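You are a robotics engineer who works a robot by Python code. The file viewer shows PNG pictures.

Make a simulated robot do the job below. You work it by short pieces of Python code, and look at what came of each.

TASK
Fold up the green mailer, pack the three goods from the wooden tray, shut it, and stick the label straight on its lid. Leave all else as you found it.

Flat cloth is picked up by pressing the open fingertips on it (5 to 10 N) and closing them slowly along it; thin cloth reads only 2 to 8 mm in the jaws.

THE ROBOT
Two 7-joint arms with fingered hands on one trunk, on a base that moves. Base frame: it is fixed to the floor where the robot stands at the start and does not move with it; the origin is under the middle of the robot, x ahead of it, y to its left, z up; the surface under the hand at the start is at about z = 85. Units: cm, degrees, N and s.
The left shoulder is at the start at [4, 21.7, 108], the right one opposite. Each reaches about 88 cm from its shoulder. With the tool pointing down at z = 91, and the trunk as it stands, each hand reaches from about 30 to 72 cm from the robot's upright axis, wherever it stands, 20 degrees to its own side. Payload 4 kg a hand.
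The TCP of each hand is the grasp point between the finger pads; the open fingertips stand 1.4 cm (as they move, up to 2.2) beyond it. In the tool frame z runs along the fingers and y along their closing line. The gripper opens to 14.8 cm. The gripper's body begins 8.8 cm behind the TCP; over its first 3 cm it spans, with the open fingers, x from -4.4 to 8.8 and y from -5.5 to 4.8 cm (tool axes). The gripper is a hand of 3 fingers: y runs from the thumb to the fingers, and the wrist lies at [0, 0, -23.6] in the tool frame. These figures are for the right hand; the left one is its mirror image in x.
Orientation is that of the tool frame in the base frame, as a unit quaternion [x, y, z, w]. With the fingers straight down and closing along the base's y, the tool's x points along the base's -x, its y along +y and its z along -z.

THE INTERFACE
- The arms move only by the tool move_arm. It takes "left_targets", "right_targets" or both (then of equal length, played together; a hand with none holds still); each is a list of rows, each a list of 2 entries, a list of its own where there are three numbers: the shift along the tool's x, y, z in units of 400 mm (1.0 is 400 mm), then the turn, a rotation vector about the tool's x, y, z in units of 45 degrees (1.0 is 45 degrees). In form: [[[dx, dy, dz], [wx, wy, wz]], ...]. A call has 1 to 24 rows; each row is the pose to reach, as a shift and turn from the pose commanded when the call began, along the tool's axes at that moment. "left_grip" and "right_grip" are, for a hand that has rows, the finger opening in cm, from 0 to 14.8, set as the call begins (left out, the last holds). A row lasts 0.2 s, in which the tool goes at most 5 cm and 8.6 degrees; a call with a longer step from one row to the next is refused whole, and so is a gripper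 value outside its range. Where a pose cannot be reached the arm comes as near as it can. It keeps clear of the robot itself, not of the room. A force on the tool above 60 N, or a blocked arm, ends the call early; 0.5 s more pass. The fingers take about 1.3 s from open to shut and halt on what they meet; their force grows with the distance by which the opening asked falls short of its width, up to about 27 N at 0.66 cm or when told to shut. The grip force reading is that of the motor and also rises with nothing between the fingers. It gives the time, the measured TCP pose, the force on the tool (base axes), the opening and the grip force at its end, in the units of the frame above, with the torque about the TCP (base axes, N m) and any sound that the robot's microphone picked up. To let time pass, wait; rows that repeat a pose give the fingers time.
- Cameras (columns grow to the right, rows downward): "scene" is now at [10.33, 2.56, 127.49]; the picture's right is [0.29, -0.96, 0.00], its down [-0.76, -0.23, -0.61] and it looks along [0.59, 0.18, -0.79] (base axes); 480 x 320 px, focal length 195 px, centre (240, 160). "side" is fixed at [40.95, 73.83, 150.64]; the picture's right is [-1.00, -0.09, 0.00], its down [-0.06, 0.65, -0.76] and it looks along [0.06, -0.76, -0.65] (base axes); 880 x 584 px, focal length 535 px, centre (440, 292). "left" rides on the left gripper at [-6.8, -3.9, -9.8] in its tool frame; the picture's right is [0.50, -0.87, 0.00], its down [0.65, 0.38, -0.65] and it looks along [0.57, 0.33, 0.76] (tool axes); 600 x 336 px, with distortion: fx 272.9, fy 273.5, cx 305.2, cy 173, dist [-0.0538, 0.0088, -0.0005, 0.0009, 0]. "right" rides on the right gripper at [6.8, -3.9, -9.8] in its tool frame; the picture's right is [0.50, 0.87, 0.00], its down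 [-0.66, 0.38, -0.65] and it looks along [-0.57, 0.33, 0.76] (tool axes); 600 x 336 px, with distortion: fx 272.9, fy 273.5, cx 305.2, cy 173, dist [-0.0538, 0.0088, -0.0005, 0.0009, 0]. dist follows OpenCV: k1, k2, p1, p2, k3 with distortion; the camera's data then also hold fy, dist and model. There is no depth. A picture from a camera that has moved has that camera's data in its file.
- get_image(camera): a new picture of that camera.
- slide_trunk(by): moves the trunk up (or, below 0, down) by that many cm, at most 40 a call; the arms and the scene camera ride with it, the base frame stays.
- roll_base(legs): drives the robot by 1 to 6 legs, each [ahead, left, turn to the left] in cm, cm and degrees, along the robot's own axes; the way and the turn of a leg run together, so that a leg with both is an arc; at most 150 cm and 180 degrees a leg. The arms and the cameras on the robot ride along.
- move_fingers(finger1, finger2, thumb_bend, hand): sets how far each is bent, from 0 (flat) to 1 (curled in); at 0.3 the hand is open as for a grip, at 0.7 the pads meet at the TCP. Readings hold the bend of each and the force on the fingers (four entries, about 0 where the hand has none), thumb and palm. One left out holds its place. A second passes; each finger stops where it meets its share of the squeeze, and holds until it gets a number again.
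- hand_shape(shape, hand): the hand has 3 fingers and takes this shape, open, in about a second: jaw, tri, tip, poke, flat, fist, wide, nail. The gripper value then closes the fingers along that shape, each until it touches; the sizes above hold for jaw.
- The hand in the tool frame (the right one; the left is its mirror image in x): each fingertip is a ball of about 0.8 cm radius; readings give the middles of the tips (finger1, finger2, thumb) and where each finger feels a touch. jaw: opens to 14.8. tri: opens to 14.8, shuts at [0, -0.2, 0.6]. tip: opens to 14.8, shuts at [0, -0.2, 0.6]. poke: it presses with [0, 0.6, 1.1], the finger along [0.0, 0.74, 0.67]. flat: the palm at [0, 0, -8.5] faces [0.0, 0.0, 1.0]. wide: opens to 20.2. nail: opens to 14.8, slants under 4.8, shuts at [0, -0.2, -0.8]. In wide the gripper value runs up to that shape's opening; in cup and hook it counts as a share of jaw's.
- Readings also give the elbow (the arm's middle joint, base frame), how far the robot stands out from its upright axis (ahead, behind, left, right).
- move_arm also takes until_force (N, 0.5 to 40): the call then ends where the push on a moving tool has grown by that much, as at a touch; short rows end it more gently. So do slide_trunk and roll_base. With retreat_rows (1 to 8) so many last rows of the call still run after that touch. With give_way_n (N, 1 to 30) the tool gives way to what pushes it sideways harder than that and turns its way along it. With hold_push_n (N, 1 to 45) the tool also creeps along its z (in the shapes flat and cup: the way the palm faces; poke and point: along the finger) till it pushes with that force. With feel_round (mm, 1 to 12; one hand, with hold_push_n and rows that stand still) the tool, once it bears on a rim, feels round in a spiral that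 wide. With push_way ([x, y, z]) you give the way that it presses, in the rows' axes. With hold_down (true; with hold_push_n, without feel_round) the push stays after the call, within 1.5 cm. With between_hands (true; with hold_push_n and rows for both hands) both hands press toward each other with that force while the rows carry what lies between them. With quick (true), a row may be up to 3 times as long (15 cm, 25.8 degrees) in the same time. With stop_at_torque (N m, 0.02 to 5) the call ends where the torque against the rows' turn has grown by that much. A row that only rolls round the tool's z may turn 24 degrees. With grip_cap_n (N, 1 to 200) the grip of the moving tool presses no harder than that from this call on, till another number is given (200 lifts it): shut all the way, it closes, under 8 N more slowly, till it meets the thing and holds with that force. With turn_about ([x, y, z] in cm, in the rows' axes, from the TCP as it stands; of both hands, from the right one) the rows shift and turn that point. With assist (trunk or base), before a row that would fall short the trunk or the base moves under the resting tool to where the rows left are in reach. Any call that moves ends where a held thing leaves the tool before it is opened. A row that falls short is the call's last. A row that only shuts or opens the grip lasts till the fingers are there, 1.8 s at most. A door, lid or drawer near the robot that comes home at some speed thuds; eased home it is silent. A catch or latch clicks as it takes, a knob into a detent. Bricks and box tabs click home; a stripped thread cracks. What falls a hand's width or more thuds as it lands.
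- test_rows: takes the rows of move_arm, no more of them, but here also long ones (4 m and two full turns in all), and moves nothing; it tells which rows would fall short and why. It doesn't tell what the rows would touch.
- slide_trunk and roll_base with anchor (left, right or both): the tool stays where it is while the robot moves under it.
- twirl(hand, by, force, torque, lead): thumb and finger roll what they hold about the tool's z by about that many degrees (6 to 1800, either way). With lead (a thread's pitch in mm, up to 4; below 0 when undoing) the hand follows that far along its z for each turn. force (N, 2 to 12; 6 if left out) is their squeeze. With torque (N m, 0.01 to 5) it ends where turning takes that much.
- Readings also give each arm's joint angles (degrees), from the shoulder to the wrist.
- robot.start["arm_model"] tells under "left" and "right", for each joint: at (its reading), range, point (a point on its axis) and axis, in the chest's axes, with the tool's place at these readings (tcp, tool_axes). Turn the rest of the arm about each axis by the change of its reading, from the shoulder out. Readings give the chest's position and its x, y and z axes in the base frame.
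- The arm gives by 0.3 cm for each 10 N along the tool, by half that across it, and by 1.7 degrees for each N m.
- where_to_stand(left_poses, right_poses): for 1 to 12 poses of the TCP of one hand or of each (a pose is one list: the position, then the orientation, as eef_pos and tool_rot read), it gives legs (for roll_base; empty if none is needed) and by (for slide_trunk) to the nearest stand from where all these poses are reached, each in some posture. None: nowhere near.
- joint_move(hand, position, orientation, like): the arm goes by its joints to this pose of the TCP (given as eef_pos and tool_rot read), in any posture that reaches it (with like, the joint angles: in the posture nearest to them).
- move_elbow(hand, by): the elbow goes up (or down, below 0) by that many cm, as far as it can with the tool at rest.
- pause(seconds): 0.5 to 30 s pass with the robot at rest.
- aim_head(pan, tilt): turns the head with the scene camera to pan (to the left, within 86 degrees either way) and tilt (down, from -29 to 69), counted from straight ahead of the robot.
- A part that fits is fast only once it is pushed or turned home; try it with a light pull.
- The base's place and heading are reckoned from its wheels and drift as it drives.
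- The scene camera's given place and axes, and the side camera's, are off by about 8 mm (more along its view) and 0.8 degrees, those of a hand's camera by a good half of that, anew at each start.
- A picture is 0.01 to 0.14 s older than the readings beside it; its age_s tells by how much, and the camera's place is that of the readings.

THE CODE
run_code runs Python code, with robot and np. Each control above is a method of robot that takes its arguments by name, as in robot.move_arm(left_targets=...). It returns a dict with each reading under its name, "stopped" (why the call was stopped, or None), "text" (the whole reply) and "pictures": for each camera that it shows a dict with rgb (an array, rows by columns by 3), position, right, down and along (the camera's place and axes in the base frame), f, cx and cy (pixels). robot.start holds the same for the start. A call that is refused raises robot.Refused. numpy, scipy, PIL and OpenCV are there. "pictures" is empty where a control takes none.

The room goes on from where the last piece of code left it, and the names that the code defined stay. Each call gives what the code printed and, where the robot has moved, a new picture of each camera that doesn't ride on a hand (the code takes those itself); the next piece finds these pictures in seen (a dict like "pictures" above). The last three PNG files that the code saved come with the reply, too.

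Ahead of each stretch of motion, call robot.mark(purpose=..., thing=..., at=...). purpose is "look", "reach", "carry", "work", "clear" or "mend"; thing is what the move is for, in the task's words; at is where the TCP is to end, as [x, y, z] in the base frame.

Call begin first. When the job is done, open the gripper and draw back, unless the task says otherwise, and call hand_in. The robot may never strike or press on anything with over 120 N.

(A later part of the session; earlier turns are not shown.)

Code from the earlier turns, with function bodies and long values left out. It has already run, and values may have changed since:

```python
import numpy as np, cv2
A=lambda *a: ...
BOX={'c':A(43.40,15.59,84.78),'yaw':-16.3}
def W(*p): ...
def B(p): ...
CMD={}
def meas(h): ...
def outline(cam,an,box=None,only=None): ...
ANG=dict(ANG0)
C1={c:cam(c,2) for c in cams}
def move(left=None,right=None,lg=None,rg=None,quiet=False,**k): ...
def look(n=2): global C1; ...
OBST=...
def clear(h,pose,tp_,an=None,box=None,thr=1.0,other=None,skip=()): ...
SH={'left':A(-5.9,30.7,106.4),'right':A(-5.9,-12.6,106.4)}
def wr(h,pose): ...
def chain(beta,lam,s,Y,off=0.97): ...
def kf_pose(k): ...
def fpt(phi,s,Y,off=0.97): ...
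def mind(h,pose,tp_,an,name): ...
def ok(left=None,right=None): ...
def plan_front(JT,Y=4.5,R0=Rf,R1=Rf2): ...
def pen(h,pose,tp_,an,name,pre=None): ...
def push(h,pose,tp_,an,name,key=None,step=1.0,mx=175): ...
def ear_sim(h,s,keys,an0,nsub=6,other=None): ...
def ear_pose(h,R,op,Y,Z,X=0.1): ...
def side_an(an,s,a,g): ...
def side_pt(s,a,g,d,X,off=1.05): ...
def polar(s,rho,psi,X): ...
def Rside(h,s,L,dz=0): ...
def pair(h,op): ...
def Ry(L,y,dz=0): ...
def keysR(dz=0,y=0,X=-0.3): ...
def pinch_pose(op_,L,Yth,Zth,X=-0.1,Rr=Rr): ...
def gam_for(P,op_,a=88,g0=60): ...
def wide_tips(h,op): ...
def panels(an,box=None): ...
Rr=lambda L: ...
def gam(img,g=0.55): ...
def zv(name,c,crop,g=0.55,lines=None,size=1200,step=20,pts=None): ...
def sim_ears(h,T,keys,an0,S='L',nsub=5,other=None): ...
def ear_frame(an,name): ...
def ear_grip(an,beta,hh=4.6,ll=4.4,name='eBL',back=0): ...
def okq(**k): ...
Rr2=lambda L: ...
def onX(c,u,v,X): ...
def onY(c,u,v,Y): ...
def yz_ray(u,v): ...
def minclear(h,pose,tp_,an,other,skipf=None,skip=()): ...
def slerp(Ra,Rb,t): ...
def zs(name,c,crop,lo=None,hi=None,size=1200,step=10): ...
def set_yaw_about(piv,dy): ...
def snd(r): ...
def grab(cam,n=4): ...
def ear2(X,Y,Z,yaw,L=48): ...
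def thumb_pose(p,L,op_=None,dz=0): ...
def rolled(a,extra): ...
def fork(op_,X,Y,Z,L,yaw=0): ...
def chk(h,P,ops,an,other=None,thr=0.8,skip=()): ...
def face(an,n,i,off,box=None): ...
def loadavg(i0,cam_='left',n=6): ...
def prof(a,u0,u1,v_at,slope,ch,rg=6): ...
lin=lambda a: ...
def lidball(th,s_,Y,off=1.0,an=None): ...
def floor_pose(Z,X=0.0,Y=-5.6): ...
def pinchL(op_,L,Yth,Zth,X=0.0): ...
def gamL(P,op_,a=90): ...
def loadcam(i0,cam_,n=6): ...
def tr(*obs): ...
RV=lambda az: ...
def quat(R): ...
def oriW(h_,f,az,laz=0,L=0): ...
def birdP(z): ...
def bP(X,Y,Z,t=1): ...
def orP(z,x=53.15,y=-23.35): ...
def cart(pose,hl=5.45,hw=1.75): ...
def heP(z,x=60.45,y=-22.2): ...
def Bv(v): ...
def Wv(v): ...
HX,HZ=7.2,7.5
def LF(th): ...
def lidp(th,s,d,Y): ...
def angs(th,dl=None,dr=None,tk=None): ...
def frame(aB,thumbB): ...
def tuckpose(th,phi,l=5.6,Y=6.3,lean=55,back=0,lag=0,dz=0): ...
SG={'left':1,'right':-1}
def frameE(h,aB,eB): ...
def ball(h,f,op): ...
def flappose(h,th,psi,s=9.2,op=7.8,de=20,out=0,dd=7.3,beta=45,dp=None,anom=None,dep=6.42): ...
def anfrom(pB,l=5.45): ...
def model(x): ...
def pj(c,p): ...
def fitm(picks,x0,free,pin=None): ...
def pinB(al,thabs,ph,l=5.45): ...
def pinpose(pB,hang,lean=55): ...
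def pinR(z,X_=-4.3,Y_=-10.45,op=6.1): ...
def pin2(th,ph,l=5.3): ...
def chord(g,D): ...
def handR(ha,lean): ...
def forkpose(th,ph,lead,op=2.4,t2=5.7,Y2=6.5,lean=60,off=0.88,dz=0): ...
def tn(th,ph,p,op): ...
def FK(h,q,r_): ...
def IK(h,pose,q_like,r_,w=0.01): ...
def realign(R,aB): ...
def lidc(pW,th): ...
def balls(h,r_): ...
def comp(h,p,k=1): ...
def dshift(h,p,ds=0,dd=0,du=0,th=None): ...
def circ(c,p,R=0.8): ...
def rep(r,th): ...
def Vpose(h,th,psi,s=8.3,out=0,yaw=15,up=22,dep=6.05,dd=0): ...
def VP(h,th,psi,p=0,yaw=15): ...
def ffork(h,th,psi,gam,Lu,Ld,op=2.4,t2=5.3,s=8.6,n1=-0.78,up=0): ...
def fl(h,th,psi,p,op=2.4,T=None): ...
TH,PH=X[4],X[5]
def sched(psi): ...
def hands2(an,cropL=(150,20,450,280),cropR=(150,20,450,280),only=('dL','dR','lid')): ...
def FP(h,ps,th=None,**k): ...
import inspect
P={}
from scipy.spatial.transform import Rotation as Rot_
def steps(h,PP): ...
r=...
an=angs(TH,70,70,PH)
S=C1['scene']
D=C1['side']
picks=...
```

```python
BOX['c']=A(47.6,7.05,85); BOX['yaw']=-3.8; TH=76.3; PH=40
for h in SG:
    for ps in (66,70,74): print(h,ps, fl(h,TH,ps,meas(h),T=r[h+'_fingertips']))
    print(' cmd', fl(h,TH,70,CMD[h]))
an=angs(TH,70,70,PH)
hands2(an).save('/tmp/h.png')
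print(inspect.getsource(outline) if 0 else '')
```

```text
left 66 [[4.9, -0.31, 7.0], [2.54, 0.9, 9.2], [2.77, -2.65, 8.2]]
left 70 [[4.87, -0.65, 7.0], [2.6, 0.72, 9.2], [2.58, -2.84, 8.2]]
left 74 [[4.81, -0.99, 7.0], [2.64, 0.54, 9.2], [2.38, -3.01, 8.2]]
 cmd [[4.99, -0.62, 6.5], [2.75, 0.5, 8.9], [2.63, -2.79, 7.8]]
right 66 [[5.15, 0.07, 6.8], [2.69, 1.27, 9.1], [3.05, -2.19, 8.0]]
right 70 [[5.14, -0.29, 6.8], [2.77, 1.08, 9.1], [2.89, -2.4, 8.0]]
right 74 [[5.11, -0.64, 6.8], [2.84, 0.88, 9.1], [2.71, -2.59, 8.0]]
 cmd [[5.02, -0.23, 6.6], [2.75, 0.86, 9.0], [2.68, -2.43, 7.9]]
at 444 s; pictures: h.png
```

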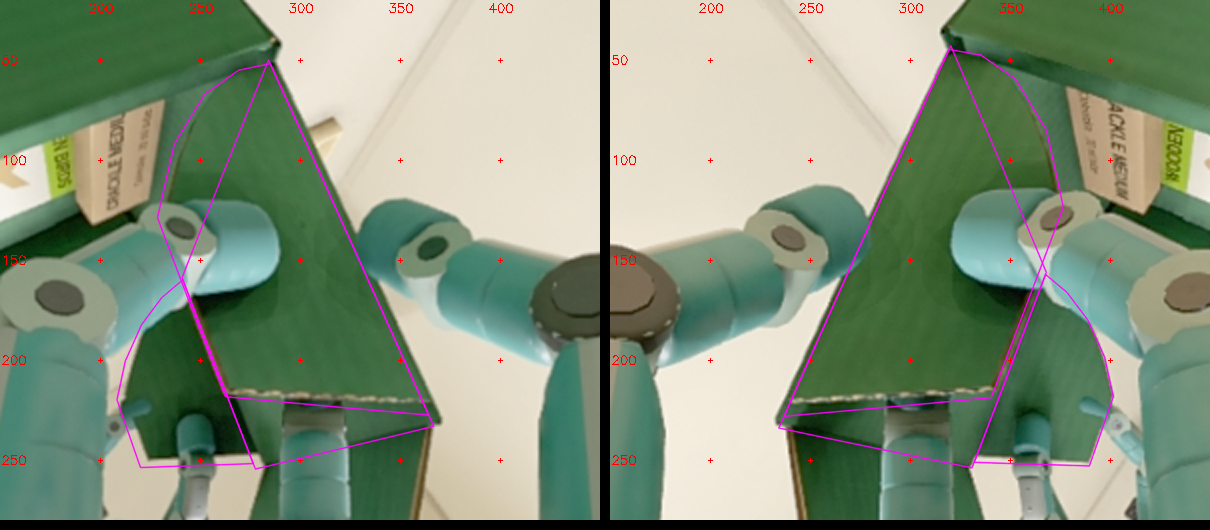

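```python
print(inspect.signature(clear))
def FQ(h,ps,th,gam,Lu=34,Ld=28,s=6.8,t2=5.0,n1=-0.5,up=0): return ffork(h,th,ps,gam,Lu,Ld,t2=t2,s=s,n1=n1,up=up)
for h in SG:
    print(h,'cur', clear(h,meas(h),r[h+'_fingertips'],angs(TH,70,70,PH),thr=1.0))
for (ps,th,gam,Ld) in [(80,76,28,24),(94,74,40,24),(94,65,40,24),(94,55,40,24),(94,50,40,24),(94,50,40,15),(94,50,28,24),(94,50,28,15),(94,45,40,20)]:
    print((ps,th,gam,Ld))
    for h in SG:
        p=FQ(h,ps,th,gam,Ld=Ld)
        print('  ',h,ok(**{h:[p]}),'wr',np.round(wr(h,p),1) if 0 else '', clear(h,p,wide_tips(h,2.4),angs(th,ps,ps,PH),thr=1.0))
```

```text
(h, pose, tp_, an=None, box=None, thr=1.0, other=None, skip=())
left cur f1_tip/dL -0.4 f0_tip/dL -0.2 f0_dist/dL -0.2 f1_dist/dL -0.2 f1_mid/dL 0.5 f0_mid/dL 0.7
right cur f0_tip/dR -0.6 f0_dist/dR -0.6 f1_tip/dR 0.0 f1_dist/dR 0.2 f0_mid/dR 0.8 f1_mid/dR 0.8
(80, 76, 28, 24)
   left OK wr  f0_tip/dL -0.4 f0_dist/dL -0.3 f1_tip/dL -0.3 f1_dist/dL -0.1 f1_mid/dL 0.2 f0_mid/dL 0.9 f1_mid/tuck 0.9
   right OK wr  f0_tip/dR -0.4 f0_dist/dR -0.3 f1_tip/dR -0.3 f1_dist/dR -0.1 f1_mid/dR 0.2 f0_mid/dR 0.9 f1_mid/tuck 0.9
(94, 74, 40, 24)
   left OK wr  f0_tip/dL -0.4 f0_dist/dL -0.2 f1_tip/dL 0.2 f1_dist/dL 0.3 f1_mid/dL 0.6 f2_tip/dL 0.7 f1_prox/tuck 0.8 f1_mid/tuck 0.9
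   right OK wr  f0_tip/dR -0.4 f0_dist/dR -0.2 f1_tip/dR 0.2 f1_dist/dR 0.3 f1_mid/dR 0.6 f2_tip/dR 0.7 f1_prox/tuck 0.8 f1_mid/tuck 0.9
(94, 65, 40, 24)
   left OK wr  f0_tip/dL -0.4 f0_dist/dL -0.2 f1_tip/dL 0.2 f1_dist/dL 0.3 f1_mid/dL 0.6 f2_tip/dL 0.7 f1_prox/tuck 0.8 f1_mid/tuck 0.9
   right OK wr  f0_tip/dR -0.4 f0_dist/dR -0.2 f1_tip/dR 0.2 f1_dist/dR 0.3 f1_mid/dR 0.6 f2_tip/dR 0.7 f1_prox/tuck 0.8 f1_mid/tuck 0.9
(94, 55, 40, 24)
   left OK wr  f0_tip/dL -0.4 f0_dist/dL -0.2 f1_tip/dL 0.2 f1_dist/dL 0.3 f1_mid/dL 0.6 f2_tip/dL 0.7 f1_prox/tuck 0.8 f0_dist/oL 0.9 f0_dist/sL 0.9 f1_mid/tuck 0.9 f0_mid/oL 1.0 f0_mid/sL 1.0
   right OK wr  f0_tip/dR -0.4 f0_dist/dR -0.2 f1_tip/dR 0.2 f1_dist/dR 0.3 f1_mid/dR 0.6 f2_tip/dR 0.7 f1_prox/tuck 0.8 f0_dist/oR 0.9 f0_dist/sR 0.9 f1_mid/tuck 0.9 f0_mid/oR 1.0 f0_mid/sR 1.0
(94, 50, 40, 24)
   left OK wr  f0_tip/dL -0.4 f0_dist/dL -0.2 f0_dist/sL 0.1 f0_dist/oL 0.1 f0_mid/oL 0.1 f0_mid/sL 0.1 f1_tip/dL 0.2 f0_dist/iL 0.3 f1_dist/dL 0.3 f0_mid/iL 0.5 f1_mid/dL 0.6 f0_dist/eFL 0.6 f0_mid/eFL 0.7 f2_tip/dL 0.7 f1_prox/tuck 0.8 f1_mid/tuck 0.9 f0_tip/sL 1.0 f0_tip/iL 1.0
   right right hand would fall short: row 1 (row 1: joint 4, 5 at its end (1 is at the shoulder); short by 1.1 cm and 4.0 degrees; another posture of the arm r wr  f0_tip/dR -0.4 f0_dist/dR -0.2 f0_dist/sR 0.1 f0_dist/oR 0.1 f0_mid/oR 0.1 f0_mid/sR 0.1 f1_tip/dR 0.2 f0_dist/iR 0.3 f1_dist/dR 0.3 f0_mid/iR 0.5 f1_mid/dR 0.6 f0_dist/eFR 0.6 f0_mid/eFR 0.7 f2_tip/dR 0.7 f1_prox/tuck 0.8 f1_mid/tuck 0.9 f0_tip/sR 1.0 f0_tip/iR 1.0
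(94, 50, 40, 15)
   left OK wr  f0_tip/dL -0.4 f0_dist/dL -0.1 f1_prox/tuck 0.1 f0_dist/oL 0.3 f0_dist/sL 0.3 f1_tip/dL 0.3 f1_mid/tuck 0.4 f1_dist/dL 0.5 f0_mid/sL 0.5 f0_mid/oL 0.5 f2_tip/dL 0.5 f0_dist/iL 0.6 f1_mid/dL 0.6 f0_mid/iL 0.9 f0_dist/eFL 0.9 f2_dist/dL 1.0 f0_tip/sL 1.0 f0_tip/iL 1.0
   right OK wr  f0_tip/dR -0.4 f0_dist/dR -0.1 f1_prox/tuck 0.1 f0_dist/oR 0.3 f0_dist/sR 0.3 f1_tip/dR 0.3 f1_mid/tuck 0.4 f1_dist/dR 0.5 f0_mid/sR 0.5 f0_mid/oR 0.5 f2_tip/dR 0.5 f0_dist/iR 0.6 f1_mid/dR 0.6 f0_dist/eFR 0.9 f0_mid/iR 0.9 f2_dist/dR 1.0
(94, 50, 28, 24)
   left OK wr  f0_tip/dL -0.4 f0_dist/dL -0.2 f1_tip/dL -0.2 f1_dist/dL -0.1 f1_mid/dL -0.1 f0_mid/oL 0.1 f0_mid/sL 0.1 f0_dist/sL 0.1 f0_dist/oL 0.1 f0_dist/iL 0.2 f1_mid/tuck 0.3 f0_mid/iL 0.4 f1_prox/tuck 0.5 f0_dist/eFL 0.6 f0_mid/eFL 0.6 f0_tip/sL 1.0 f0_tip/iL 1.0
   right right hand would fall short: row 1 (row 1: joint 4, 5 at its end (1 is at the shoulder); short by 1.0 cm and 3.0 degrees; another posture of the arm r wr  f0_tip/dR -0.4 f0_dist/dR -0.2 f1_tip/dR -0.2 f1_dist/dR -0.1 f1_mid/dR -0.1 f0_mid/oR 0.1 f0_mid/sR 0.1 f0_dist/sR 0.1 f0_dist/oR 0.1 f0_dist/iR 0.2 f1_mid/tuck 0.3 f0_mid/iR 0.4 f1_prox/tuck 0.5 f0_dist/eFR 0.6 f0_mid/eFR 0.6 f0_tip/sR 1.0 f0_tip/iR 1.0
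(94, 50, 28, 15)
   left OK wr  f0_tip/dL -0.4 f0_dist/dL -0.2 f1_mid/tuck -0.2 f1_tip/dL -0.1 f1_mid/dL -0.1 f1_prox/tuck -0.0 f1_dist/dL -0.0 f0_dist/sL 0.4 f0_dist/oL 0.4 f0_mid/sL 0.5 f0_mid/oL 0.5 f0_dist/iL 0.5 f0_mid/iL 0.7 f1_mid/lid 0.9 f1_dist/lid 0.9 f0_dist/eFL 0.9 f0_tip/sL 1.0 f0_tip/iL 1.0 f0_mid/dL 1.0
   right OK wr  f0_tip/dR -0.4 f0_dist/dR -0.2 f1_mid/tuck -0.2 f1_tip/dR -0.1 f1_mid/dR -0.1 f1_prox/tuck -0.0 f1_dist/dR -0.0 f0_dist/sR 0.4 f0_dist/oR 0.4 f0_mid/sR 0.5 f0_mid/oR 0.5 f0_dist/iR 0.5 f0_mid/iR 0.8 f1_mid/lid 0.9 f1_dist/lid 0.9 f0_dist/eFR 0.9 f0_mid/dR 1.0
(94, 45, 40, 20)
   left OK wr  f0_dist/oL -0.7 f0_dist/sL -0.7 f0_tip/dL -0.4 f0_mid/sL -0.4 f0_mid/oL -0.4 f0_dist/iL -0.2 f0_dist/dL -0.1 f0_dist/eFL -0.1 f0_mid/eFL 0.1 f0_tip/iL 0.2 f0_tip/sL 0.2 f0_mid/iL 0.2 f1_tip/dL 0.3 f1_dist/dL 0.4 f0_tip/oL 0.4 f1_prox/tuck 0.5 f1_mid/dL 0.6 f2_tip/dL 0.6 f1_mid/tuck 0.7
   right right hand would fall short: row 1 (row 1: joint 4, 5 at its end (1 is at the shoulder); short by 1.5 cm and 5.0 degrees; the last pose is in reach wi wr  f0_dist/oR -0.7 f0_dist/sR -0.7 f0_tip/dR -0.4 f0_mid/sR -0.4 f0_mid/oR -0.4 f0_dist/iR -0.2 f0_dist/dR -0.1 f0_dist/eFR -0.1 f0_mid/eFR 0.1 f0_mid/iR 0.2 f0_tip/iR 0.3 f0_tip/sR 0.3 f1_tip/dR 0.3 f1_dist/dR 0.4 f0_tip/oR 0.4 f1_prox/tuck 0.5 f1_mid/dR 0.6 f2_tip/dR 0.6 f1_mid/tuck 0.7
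at 444 s; pictures: scene, side
```

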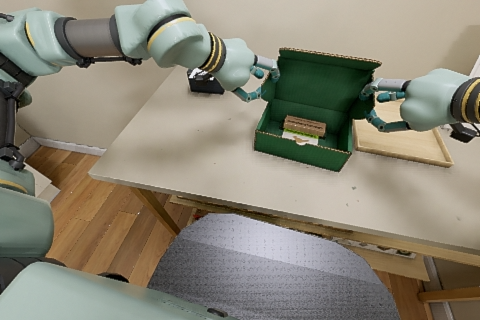

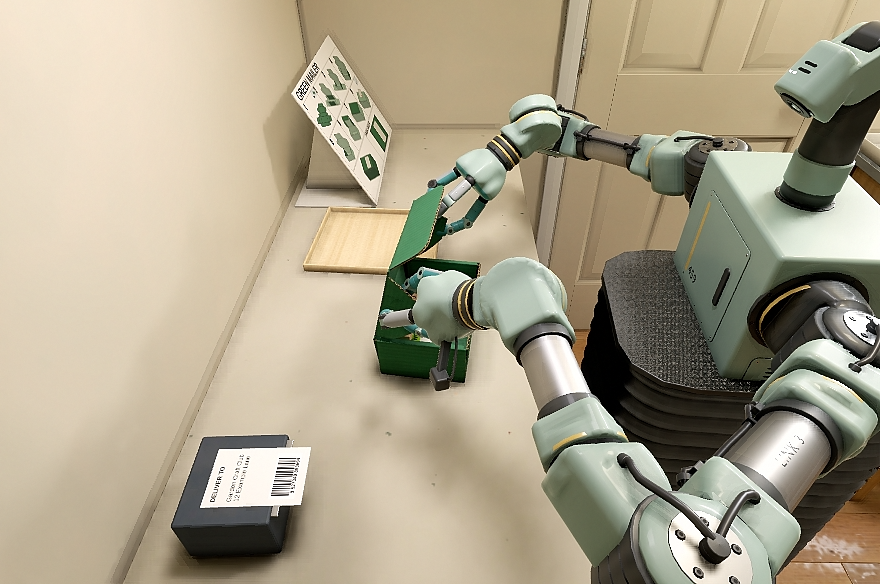

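```python
for h in SG:
    P[h]=[FQ(h,75,76,23,Lu=31,Ld=33,s=6.7,n1=-0.5),FQ(h,80,76,26,Lu=32,Ld=31,s=6.8,n1=-0.5),FQ(h,85,75.5,30,Lu=33,Ld=29,s=6.9,n1=-0.48),FQ(h,90,75,34,Lu=34,Ld=27,s=7.0,n1=-0.45),FQ(h,95,74.5,38,Lu=34,Ld=26,s=7.0,n1=-0.42)]
for h in SG: print(h,steps(h,P[h]))
print(ok(P['left'],P['right']))
if all(s[1]<8.55 for h in SG for s in steps(h,P[h])):
    robot.mark(purpose='work',thing='dust flaps of the mailer',at=[float(v) for v in P['right'][-1][0]])
    r=move(P['left'],P['right'],until_force=14)
    for h in SG: print(h, fl(h,74.5,94,meas(h),T=r[h+'_fingertips']))
    look()
    hands2(angs(74.5,93,93,PH)).save('/tmp/h.png')
    an=angs(74.5,93,93,PH)
    zv('/tmp/a.png',C1['scene'],(240,35,400,185),0.7,step=10,size=900,lines=outline(C1['scene'],an,only=['lid','dL','dR','F','oL','oR']))
    zv('/tmp/b.png',C1['side'],(350,170,510,395),0.7,step=20,size=900,lines=outline(C1['side'],an,only=['lid','dL','dR','F','oL','oR']))
```

```text
left [(0.39, 6.4), (0.39, 2.8), (0.45, 2.0), (0.46, 2.0), (0.46, 0.8)]
right [(0.02, 5.9), (0.39, 2.8), (0.45, 2.0), (0.46, 2.0), (0.46, 0.8)]
OK
t 446.0 stopped: None
  left tcpB [ 1.44 10.06 14.68] F_B [-0.01 -4.31  0.8 ] open 2.66 gf 0.1 ff [6.6, 10.8, 0.0, 0.0, 0.0, 0.0] q [100.4, 47.8, -86.7, 122.1, -123.2, 62.1, 110.5]
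     tipsB [[-0.29, 9.4, 12.38], [2.28, 8.53, 15.62], [3.08, 11.27, 14.37]]
  right tcpB [  1.42 -10.13  14.68] F_B [-1.78  4.09  2.  ] open 2.31 gf 0.0 ff [8.7, 13.0, 0.0, 0.0, 0.0, 0.1] q [73.6, 46.4, -49.5, 128.0, -140.8, 94.8, 96.8]
     tipsB [[-0.02, -9.63, 12.61], [2.06, -8.4, 15.74], [3.05, -11.25, 14.23]]
  + left_touch : [[-1.91, 2.08, 1.68], [1.47, 0.37, 0.2], None]
  + right_touch : [[1.78, 1.74, 1.78], [-1.6, 0.4, 0.3], None]
  + left joints allow a turn about the tool's z of : [340.0, -110.0]
  + right joints allow a turn about the tool's z of : [100.0, -330.0]
   left err [-0.13 -0.16 -0.03] 0.7 elbow [26.75, 55.51, 111.98]
   right err [-0.14  0.09 -0.03] 0.7 elbow [26.55, -37.63, 101.07]
left [[5.88, 0.12, 6.6], [2.61, 1.22, 9.0], [1.98, -1.48, 7.6]]
right [[5.54, -0.08, 6.7], [2.79, 1.33, 9.2], [2.05, -1.47, 7.5]]
Traceback (most recent call last):
  File "code342", line 10, in <module>
    hands2(angs(74.5,93,93,PH)).save('/tmp/h.png')
    ~~~~~~^^^^^^^^^^^^^^^^^^^^^
  File "code332", line 17, in hands2
    zv('/tmp/t1.png',C1['left'],cropL,0.6,step=50,size=600,lines=outline(C1['left'],an,only=list(only)) if an else None); zv('/tmp/t2.png',C1['right'],cropR,0.6,step=50,size=600,lines=outline(C1['right'],an,only=list(only)) if an else None)
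    ~~^^^^^^^^^^^^^^^^^^^^^^^^^^^^^^^^^^^^^^^^^^^^^^^^^^^^^^^^^^^^^^^^^^^^^^^^^^^^^^^^^^^^^^^^^^^^^^^^^^^^^^^^^^^^^^^^^^
  File "code132", line 4, in zv
    sc=max(1,int(size/max(crop[2]-crop[0],crop[3]-crop[1]))); zoom(name,gam(c['rgb'],g),crop,sc,step,lines=lines,pts=pts)
                                                                        ~~~^^^^^^^^^^^^
TypeError: 'int' object is not callable
at 446 s; pictures: scene, side
```

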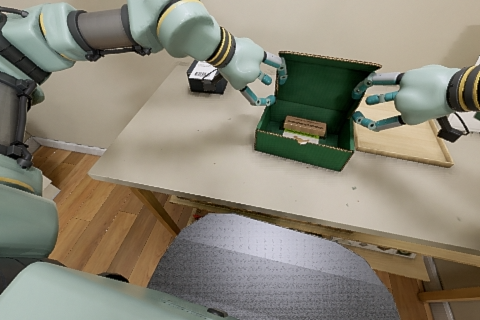

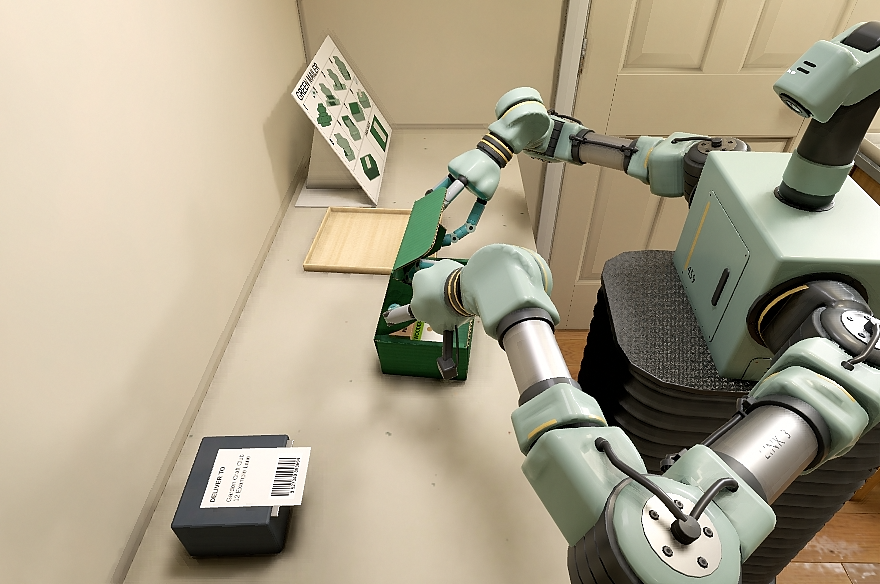

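```python
def gam(rgb,g):
    return (255*(np.asarray(rgb,float)/255)**g).astype(np.uint8)
hands2(angs(74.5,93,93,PH)).save('/tmp/h.png')
an=angs(74.5,93,93,PH)
zv('/tmp/a.png',C1['scene'],(240,35,400,185),0.7,step=10,size=900,lines=outline(C1['scene'],an,only=['lid','dL','dR','F','oL','oR']))
zv('/tmp/b.png',C1['side'],(350,170,510,395),0.7,step=20,size=900,lines=outline(C1['side'],an,only=['lid','dL','dR','F','oL','oR']))
print(r['left_fingertips'],r['right_fingertips'],wide_tips('left',2.4))
```

```text
[[-2.29, 1.67, 0.84], [1.79, 0.56, 0.65], [0.01, -2.0, 0.52]] [[2.04, 1.36, 0.78], [-1.87, 0.83, 0.56], [0.07, -1.92, 0.63]] [array([-1.73,  1.  ,  0.6 ]), array([1.73, 1.  , 0.6 ]), array([-0. , -2. ,  0.6])]
at 446 s; pictures: h.png, a.png, b.png
```

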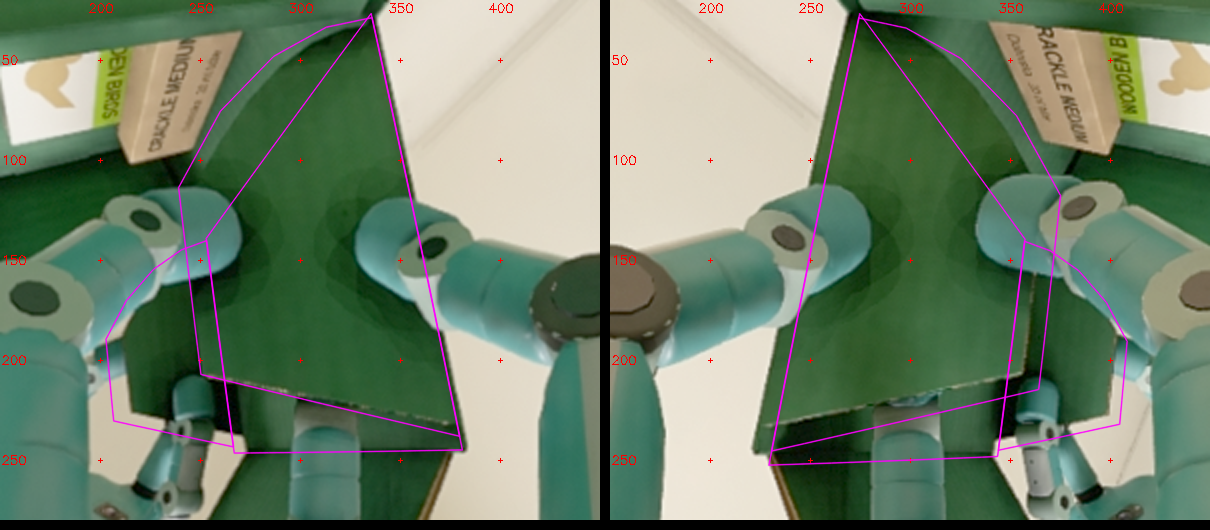

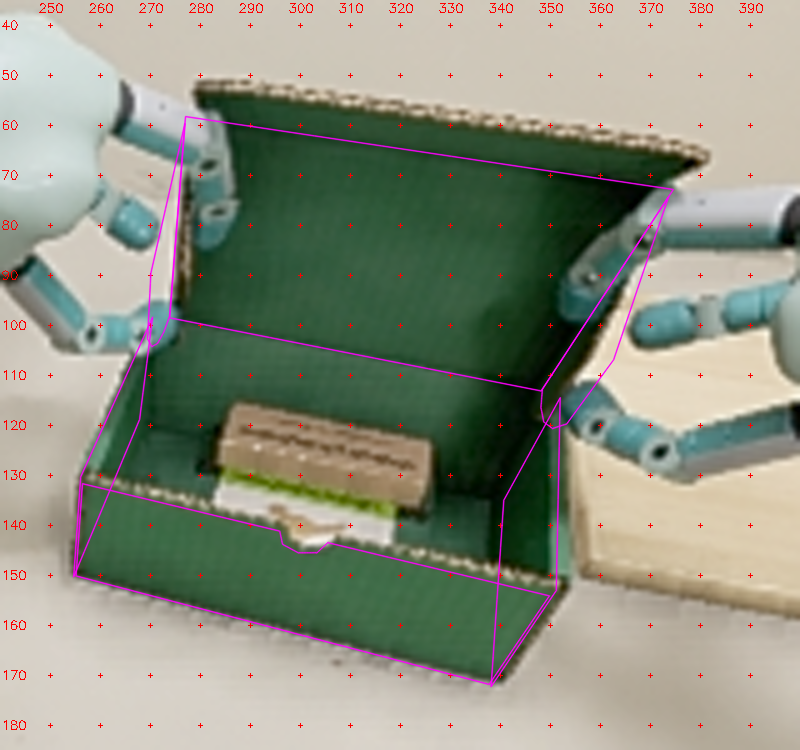

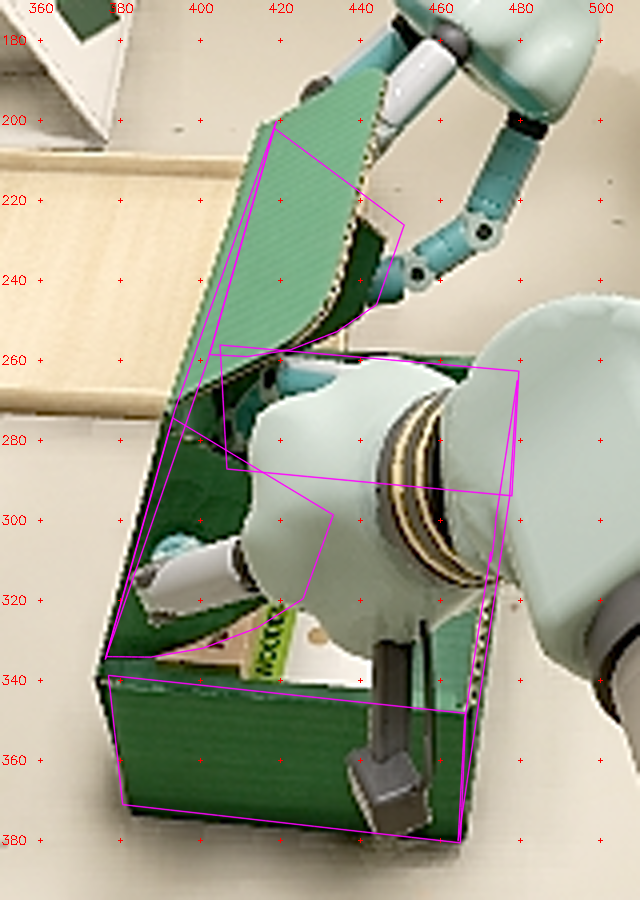

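```python
for h in SG:
    P[h]=[FQ(h,ps,th,g_,Lu=34,Ld=ld,s=7.0,n1=-0.45) for ps,th,g_,ld in [(94,72,38,26),(93,68,38,25.5),(92,64,38,25),(91,60,38,24.5),(90,56,38,24)]]
for h in SG: print(h,steps(h,P[h]))
print(ok(P['left'],P['right']))
if all(s[1]<8.55 for h in SG for s in steps(h,P[h])):
    robot.mark(purpose='work',thing='lid of the mailer',at=[float(v) for v in P['right'][-1][0]])
    r=move(P['left'],P['right'],until_force=14)
    for h in SG: print(h, fl(h,56,94,meas(h),T=r[h+'_fingertips']))
    look()
    an=angs(56,95,95,PH)
    hands2(an).save('/tmp/h.png')
    zv('/tmp/a.png',C1['scene'],(240,35,400,185),0.7,step=10,size=900,lines=outline(C1['scene'],an,only=['lid','dL','dR','F','oL','oR']))
    zv('/tmp/b.png',C1['side'],(350,170,510,395),0.7,step=20,size=900,lines=outline(C1['side'],an,only=['lid','dL','dR','F','oL','oR']))
```

```text
left [(0.41, 3.0), (0.64, 4.1), (0.63, 4.1), (0.63, 4.1), (0.63, 4.1)]
right [(0.41, 3.0), (0.64, 4.1), (0.63, 4.1), (0.63, 4.1), (0.63, 4.1)]
OK
t 447.9 stopped: None
  left tcpB [-0.38 10.45 12.56] F_B [ 1.5  -3.01  1.4 ] open 2.45 gf 0.1 ff [5.8, 8.7, 0.1, 0.1, 0.0, 0.0] q [91.7, 53.0, -88.2, 135.9, -155.7, 59.1, 119.8]
     tipsB [[-0.8, 10.34, 10.97], [-0.45, 8.56, 13.34], [1.33, 11.56, 12.87]]
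  right tcpB [ -0.62 -10.43  12.26] F_B [-0.14  2.1  -0.7 ] open 2.39 gf 0.1 ff [6.8, 8.7, 0.0, 0.0, 0.0, 0.0] q [62.7, 51.3, -51.1, 141.8, -160.5, 85.5, 98.6]
     tipsB [[-1.35, -10.09, 10.22], [-0.44, -8.9, 13.24], [1.11, -11.48, 12.4]]
  + left_touch : [[-1.16, 1.1, 1.36], [1.37, 0.75, 0.32], None]
  + right_touch : [[1.43, 1.44, 1.49], [-1.35, 0.37, 0.17], None]
  + left joints allow a turn about the tool's z of : [310.0, -100.0]
  + right joints allow a turn about the tool's z of : [90.0, -300.0]
   left err [ 0.04 -0.1  -0.02] 0.6 elbow [24.82, 58.15, 107.82]
   right err [-0.2   0.11 -0.32] 0.6 elbow [22.98, -39.51, 97.37]
left [[4.6, -0.73, 7.2], [3.11, 1.16, 9.0], [1.69, -1.76, 7.6]]
right [[5.49, -0.55, 6.9], [3.14, 0.81, 8.9], [2.15, -1.7, 7.4]]
at 448 s; pictures: scene, side, h.png, a.png, b.png
```

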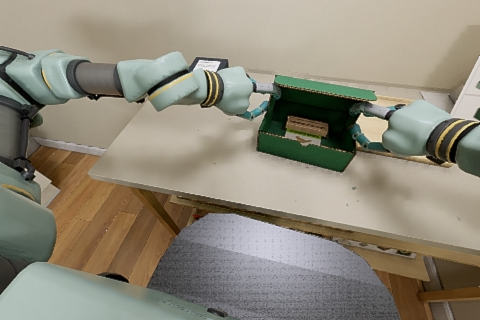

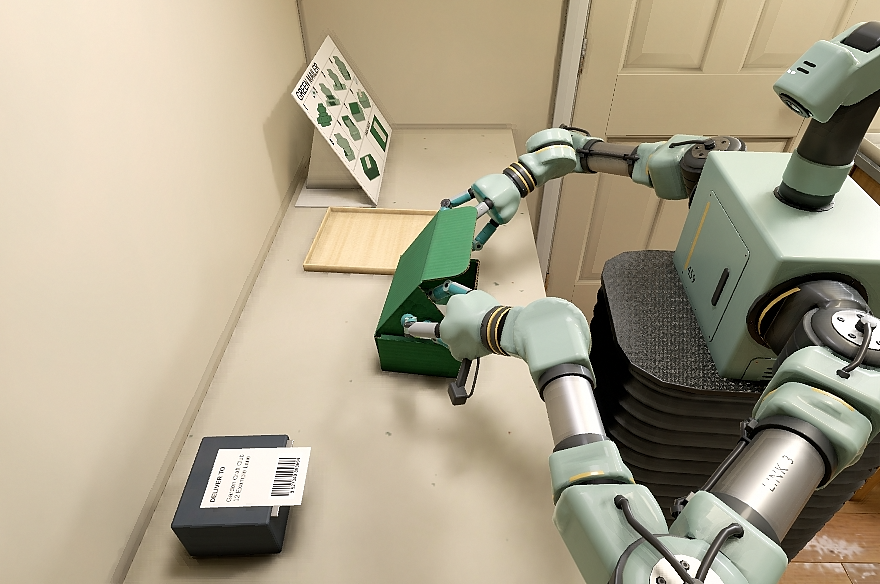

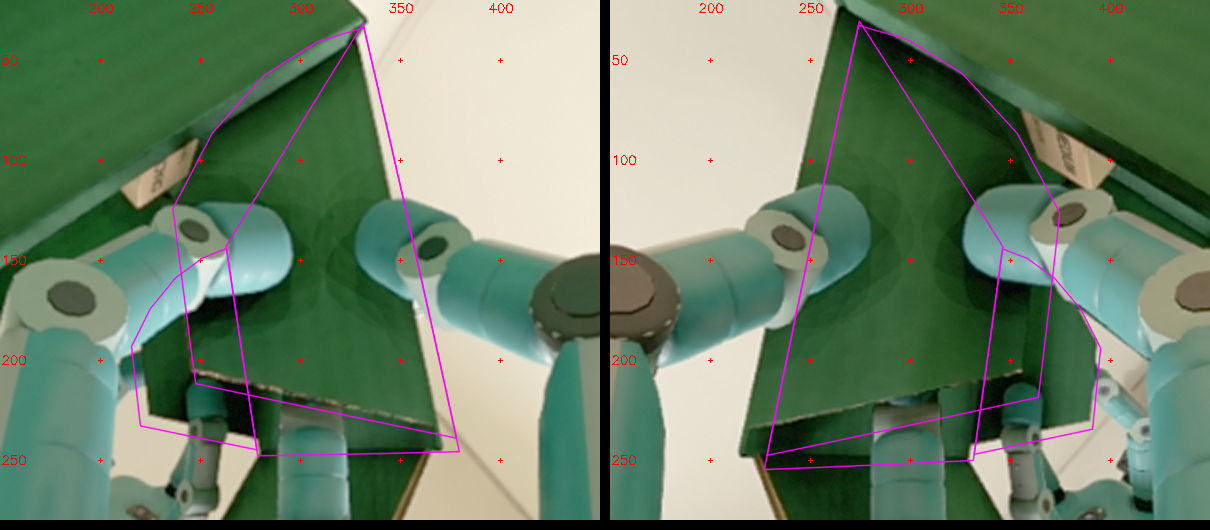

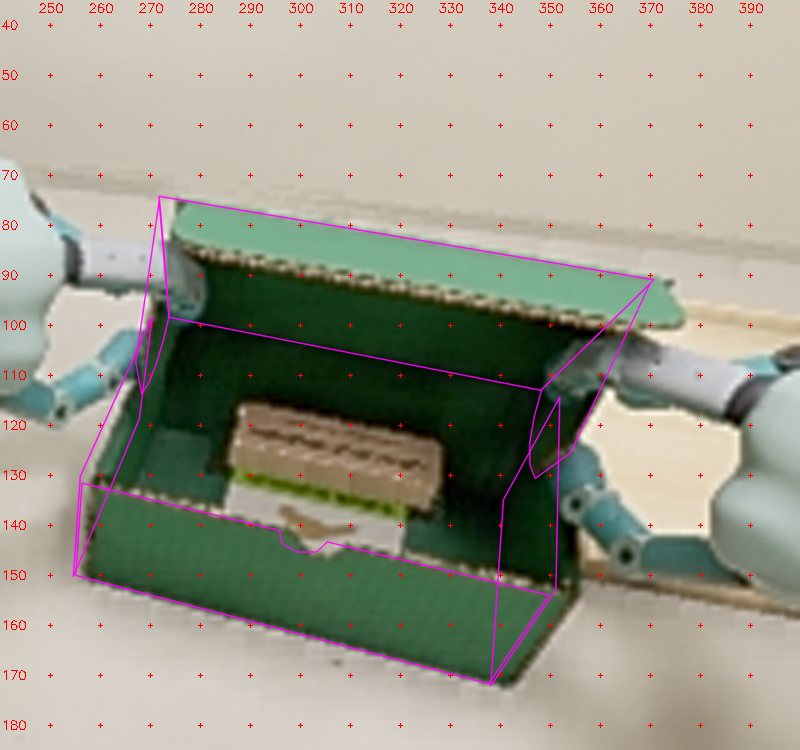

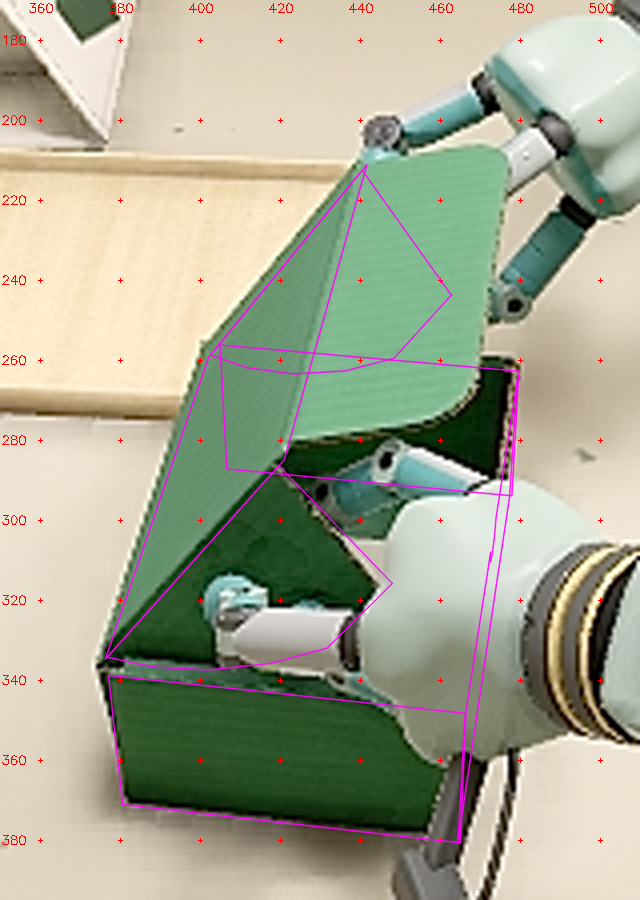

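```python
print(SH['dL'])
zv('/tmp/a.png',C1['left'],(200,0,380,150),0.5,step=20,size=1000)
zv('/tmp/b.png',C1['right'],(230,0,410,150),0.5,step=20,size=1000)
zv('/tmp/c.png',C1['side'],(365,270,475,390),0.5,step=10,size=1000)
```

```text
Traceback (most recent call last):
  File "code345", line 1, in <module>
    print(SH['dL'])
          ~~^^^^^^
KeyError: 'dL'
at 448 s; pictures: none, as the robot has not moved
```

```python
print({k:(np.round(v,2).tolist() if not isinstance(v,dict) else v) for k,v in SH.items()})
zv('/tmp/a.png',C1['left'],(200,0,380,150),0.5,step=20,size=1000)
zv('/tmp/b.png',C1['right'],(230,0,410,150),0.5,step=20,size=1000)
zv('/tmp/c.png',C1['side'],(365,270,475,390),0.5,step=10,size=1000)
```

```text
{'left': [0.35, 30.55, 106.4], 'right': [0.1, -12.6, 106.4]}
at 448 s; pictures: a.png, b.png, c.png
```

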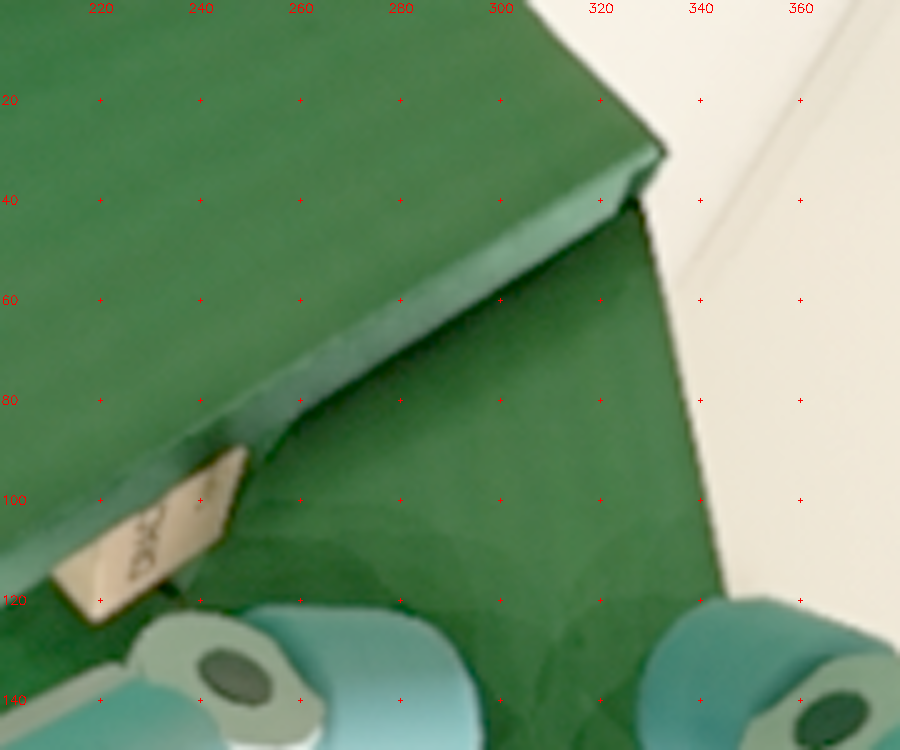

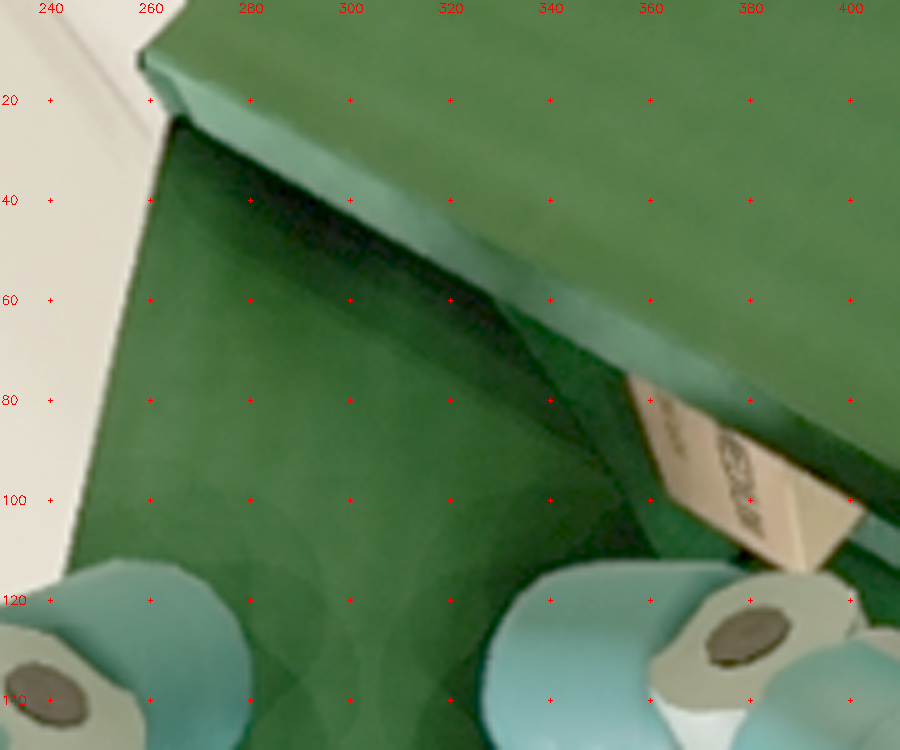

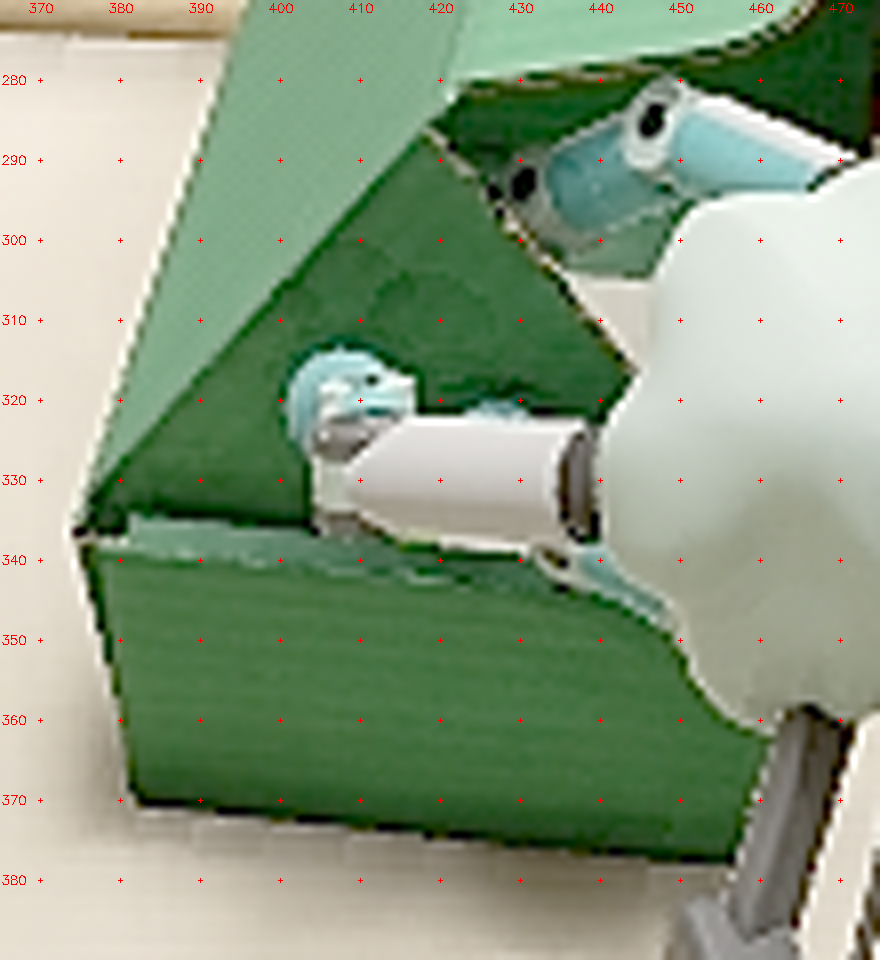

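```python
S=C1['scene']; D=C1['side']
picks=[(S,'ftopL',(257,130.6)),(S,'ftopR',(356.4,153.4)),(S,'fbotL',(257,150.6)),(S,'fbotR',(342.6,172.6)),(S,'lidcL',(275.6,75)),(S,'lidcR',(374.4,91.4)),
(D,'bbotL',(381.2,370.7)),(D,'btopL',(374.2,336.7)),(D,'ftopR',(479.2,259.5)),(D,'lidcR',(441.2,211.2)),(D,'lidcL',(418.7,285.5))]
x=fitm(picks,[47.6,7.05,-3.8,0,56,PH,95,95],[0,1,2,3,4])
x=fitm(picks,[47.6,7.05,-3.8,0,56,PH,95,95],[0,1,2,4])
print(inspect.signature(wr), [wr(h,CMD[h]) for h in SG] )
print(OBST if not callable(OBST) else '')
```

```text
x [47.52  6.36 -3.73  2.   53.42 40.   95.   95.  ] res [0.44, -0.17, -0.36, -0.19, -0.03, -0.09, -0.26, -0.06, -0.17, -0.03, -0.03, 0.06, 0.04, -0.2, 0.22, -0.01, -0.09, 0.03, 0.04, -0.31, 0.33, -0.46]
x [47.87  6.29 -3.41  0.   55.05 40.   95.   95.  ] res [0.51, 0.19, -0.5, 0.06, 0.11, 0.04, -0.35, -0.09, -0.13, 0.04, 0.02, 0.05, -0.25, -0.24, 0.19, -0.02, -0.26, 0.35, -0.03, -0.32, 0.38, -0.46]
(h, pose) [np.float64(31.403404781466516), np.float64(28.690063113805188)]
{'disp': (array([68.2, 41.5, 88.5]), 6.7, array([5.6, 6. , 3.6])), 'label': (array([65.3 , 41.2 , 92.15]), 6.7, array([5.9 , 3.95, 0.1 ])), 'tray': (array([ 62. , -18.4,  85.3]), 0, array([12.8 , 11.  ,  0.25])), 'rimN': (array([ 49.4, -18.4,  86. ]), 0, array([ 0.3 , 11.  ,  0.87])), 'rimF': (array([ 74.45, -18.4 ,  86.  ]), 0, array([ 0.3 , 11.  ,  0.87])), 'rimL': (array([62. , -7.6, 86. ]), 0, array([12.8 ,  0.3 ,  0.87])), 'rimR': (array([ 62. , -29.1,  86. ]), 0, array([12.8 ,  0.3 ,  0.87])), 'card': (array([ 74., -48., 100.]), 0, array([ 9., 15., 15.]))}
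at 448 s; pictures: none, as the robot has not moved
```

```python
BOX['c']=A(47.7,6.3,85); BOX['yaw']=-3.8; TH=55
def hingemove(p,dth,dx=0,dy=0):
    # close the lid by dth degrees and shift along the box's X
    Hh=W(HX,0,HZ); Rr=Rot_.from_rotvec(-np.radians(dth)*Wv(A(0,1,0))).as_matrix()
    return (Hh+Rr@(p[0]-Hh)+Wv(A(dx,dy,0)),Rr@p[1])
for h in SG:
    print(h,'cur',clear(h,meas(h),r[h+'_fingertips'],angs(TH,97,97,PH),thr=1.0))
    for dth in (4,6):
        p=hingemove(meas(h),dth); print(dth,clear(h,p,r[h+'_fingertips'],angs(TH-dth,97,97,PH),thr=0.8), B(p[0]).round(2))
        print(ok(**{h:[hingemove(CMD[h],dth,2.3)]}), wr(h,hingemove(CMD[h],dth,2.3)))
```

```text
left cur f1_tip/dL -0.8 f1_dist/dL -0.7 f1_mid/dL -0.2 f1_mid/tuck 0.8 f0_tip/dL 0.8 f1_prox/tuck 0.8
4 f1_tip/dL -0.8 f1_dist/dL -0.7 f1_mid/dL -0.2 f1_mid/tuck 0.8 [-0.87 11.19 12.01]
OK 32.60892390748844
6 f1_tip/dL -0.8 f1_dist/dL -0.7 f1_mid/dL -0.2 f1_mid/tuck 0.8 [-1.02 11.19 11.72]
OK 32.15008014979024
right cur f0_tip/dR -0.6 f0_dist/dR -0.3 f2_tip/dR 0.1 f1_tip/dR 0.4 f1_dist/dR 0.5 f2_dist/dR 0.6 f1_prox/tuck 0.8 f0_dist/sR 0.9 f0_mid/sR 0.9 f0_mid/oR 0.9 f0_dist/iR 0.9 f0_dist/oR 0.9 f1_mid/dR 0.9
4 f0_tip/dR -0.6 f0_dist/dR -0.3 f0_mid/sR 0.1 f0_mid/oR 0.1 f2_tip/dR 0.1 f0_dist/sR 0.2 f0_dist/iR 0.2 f0_dist/oR 0.2 f0_mid/iR 0.3 f1_tip/dR 0.4 f1_dist/dR 0.5 f2_dist/dR 0.6 f0_mid/eFR 0.6 f0_dist/eFR 0.7 [-1.08 -9.69 11.69]
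OK 29.894711354436463
6 f0_tip/dR -0.6 f0_dist/dR -0.3 f0_mid/oR -0.3 f0_mid/sR -0.3 f0_dist/sR -0.2 f0_dist/iR -0.2 f0_dist/oR -0.1 f0_mid/iR -0.0 f2_tip/dR 0.1 f0_mid/eFR 0.3 f0_dist/eFR 0.3 f1_tip/dR 0.4 f1_dist/dR 0.5 f2_dist/dR 0.6 [-1.22 -9.69 11.4 ]
right hand would fall short: row 1 (row 1: joint 5 at its end (1 is at the shoulder); short by 1.0 cm and 3.0 degrees; another posture of the arm reac 29.43537135413782
at 448 s; pictures: scene, side
```

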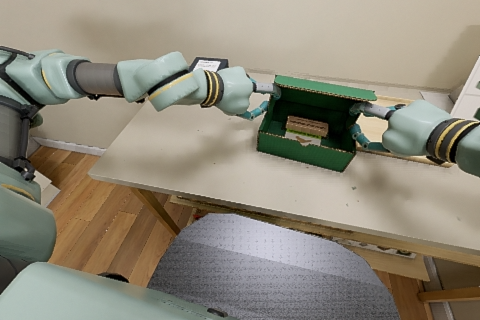

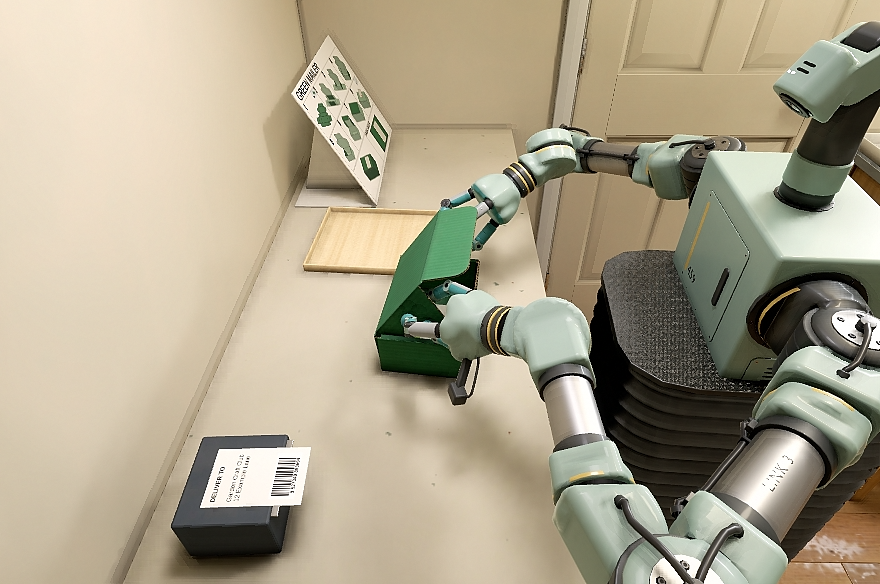

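```python
BOX['c']=A(47.7,6.5,85)
for h in SG: P[h]=[hingemove(CMD[h],3.5*k,2.3*k) for k in (0.2,0.5,0.8,1.0)]
print(ok(P['left'],P['right']))
robot.mark(purpose='work',thing='lid of the mailer',at=[float(v) for v in P['right'][-1][0]])
r=move(P['left'],P['right'],until_force=12)
BOX['c']=W(2.3,0,0); TH=51.5
look()
an=angs(TH,95,95,PH)
hands2(an,(150,0,450,260),(150,0,450,260),only=('dL','dR','lid','oL','oR')).save('/tmp/h.png')
zv('/tmp/a.png',C1['scene'],(240,35,400,185),0.7,step=10,size=900,lines=outline(C1['scene'],an,only=['lid','dL','dR','F','oL','oR']))
zv('/tmp/b.png',C1['side'],(340,170,500,395),0.7,step=20,size=900,lines=outline(C1['side'],an,only=['lid','dL','dR','F','oL','oR']))
for h in SG: print(h, fl(h,TH,88,meas(h),T=r[h+'_fingertips']))
```

```text
OK
t 449.5 stopped: None
  left tcpB [ 1.43 11.07 12.04] F_B [-0.98 -1.87  1.7 ] open 2.46 gf 0.1 ff [5.7, 7.6, 0.0, 0.1, 0.1, 0.1] q [90.2, 52.2, -89.3, 133.0, -160.3, 55.7, 120.8]
     tipsB [[0.98, 10.87, 9.82], [1.45, 9.17, 12.98], [3.12, 12.18, 12.45]]
  right tcpB [  1.29 -10.08  11.84] F_B [ 0.31  1.42 -0.8 ] open 2.28 gf 0.1 ff [6.0, 7.0, 0.0, 0.0, 0.0, 0.0] q [61.1, 51.2, -52.1, 138.9, -163.4, 80.3, 98.0]
     tipsB [[0.91, -9.88, 10.07], [1.24, -8.32, 12.69], [3.0, -11.13, 12.09]]
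  + left_touch : [[-1.38, 1.43, 1.64], [1.25, 0.64, 0.35], None]
  + right_touch : [[1.06, 1.15, 1.38], [-1.35, 0.7, 0.29], None]
  + left joints allow a turn about the tool's z of : [300.0, -110.0]
  + right joints allow a turn about the tool's z of : [80.0, -280.0]
   left err [-0.01 -0.02 -0.06] 0.4 elbow [25.31, 57.68, 106.5]
   right err [-0.15 -0.07 -0.26] 0.5 elbow [22.74, -39.55, 96.22]
left [[5.2, -0.76, 7.0], [2.81, 0.86, 9.2], [1.94, -2.19, 7.7]]
right [[5.07, 0.22, 7.2], [3.13, 1.72, 9.1], [2.22, -1.12, 7.5]]
at 449 s; pictures: scene, side, h.png, a.png, b.png
```

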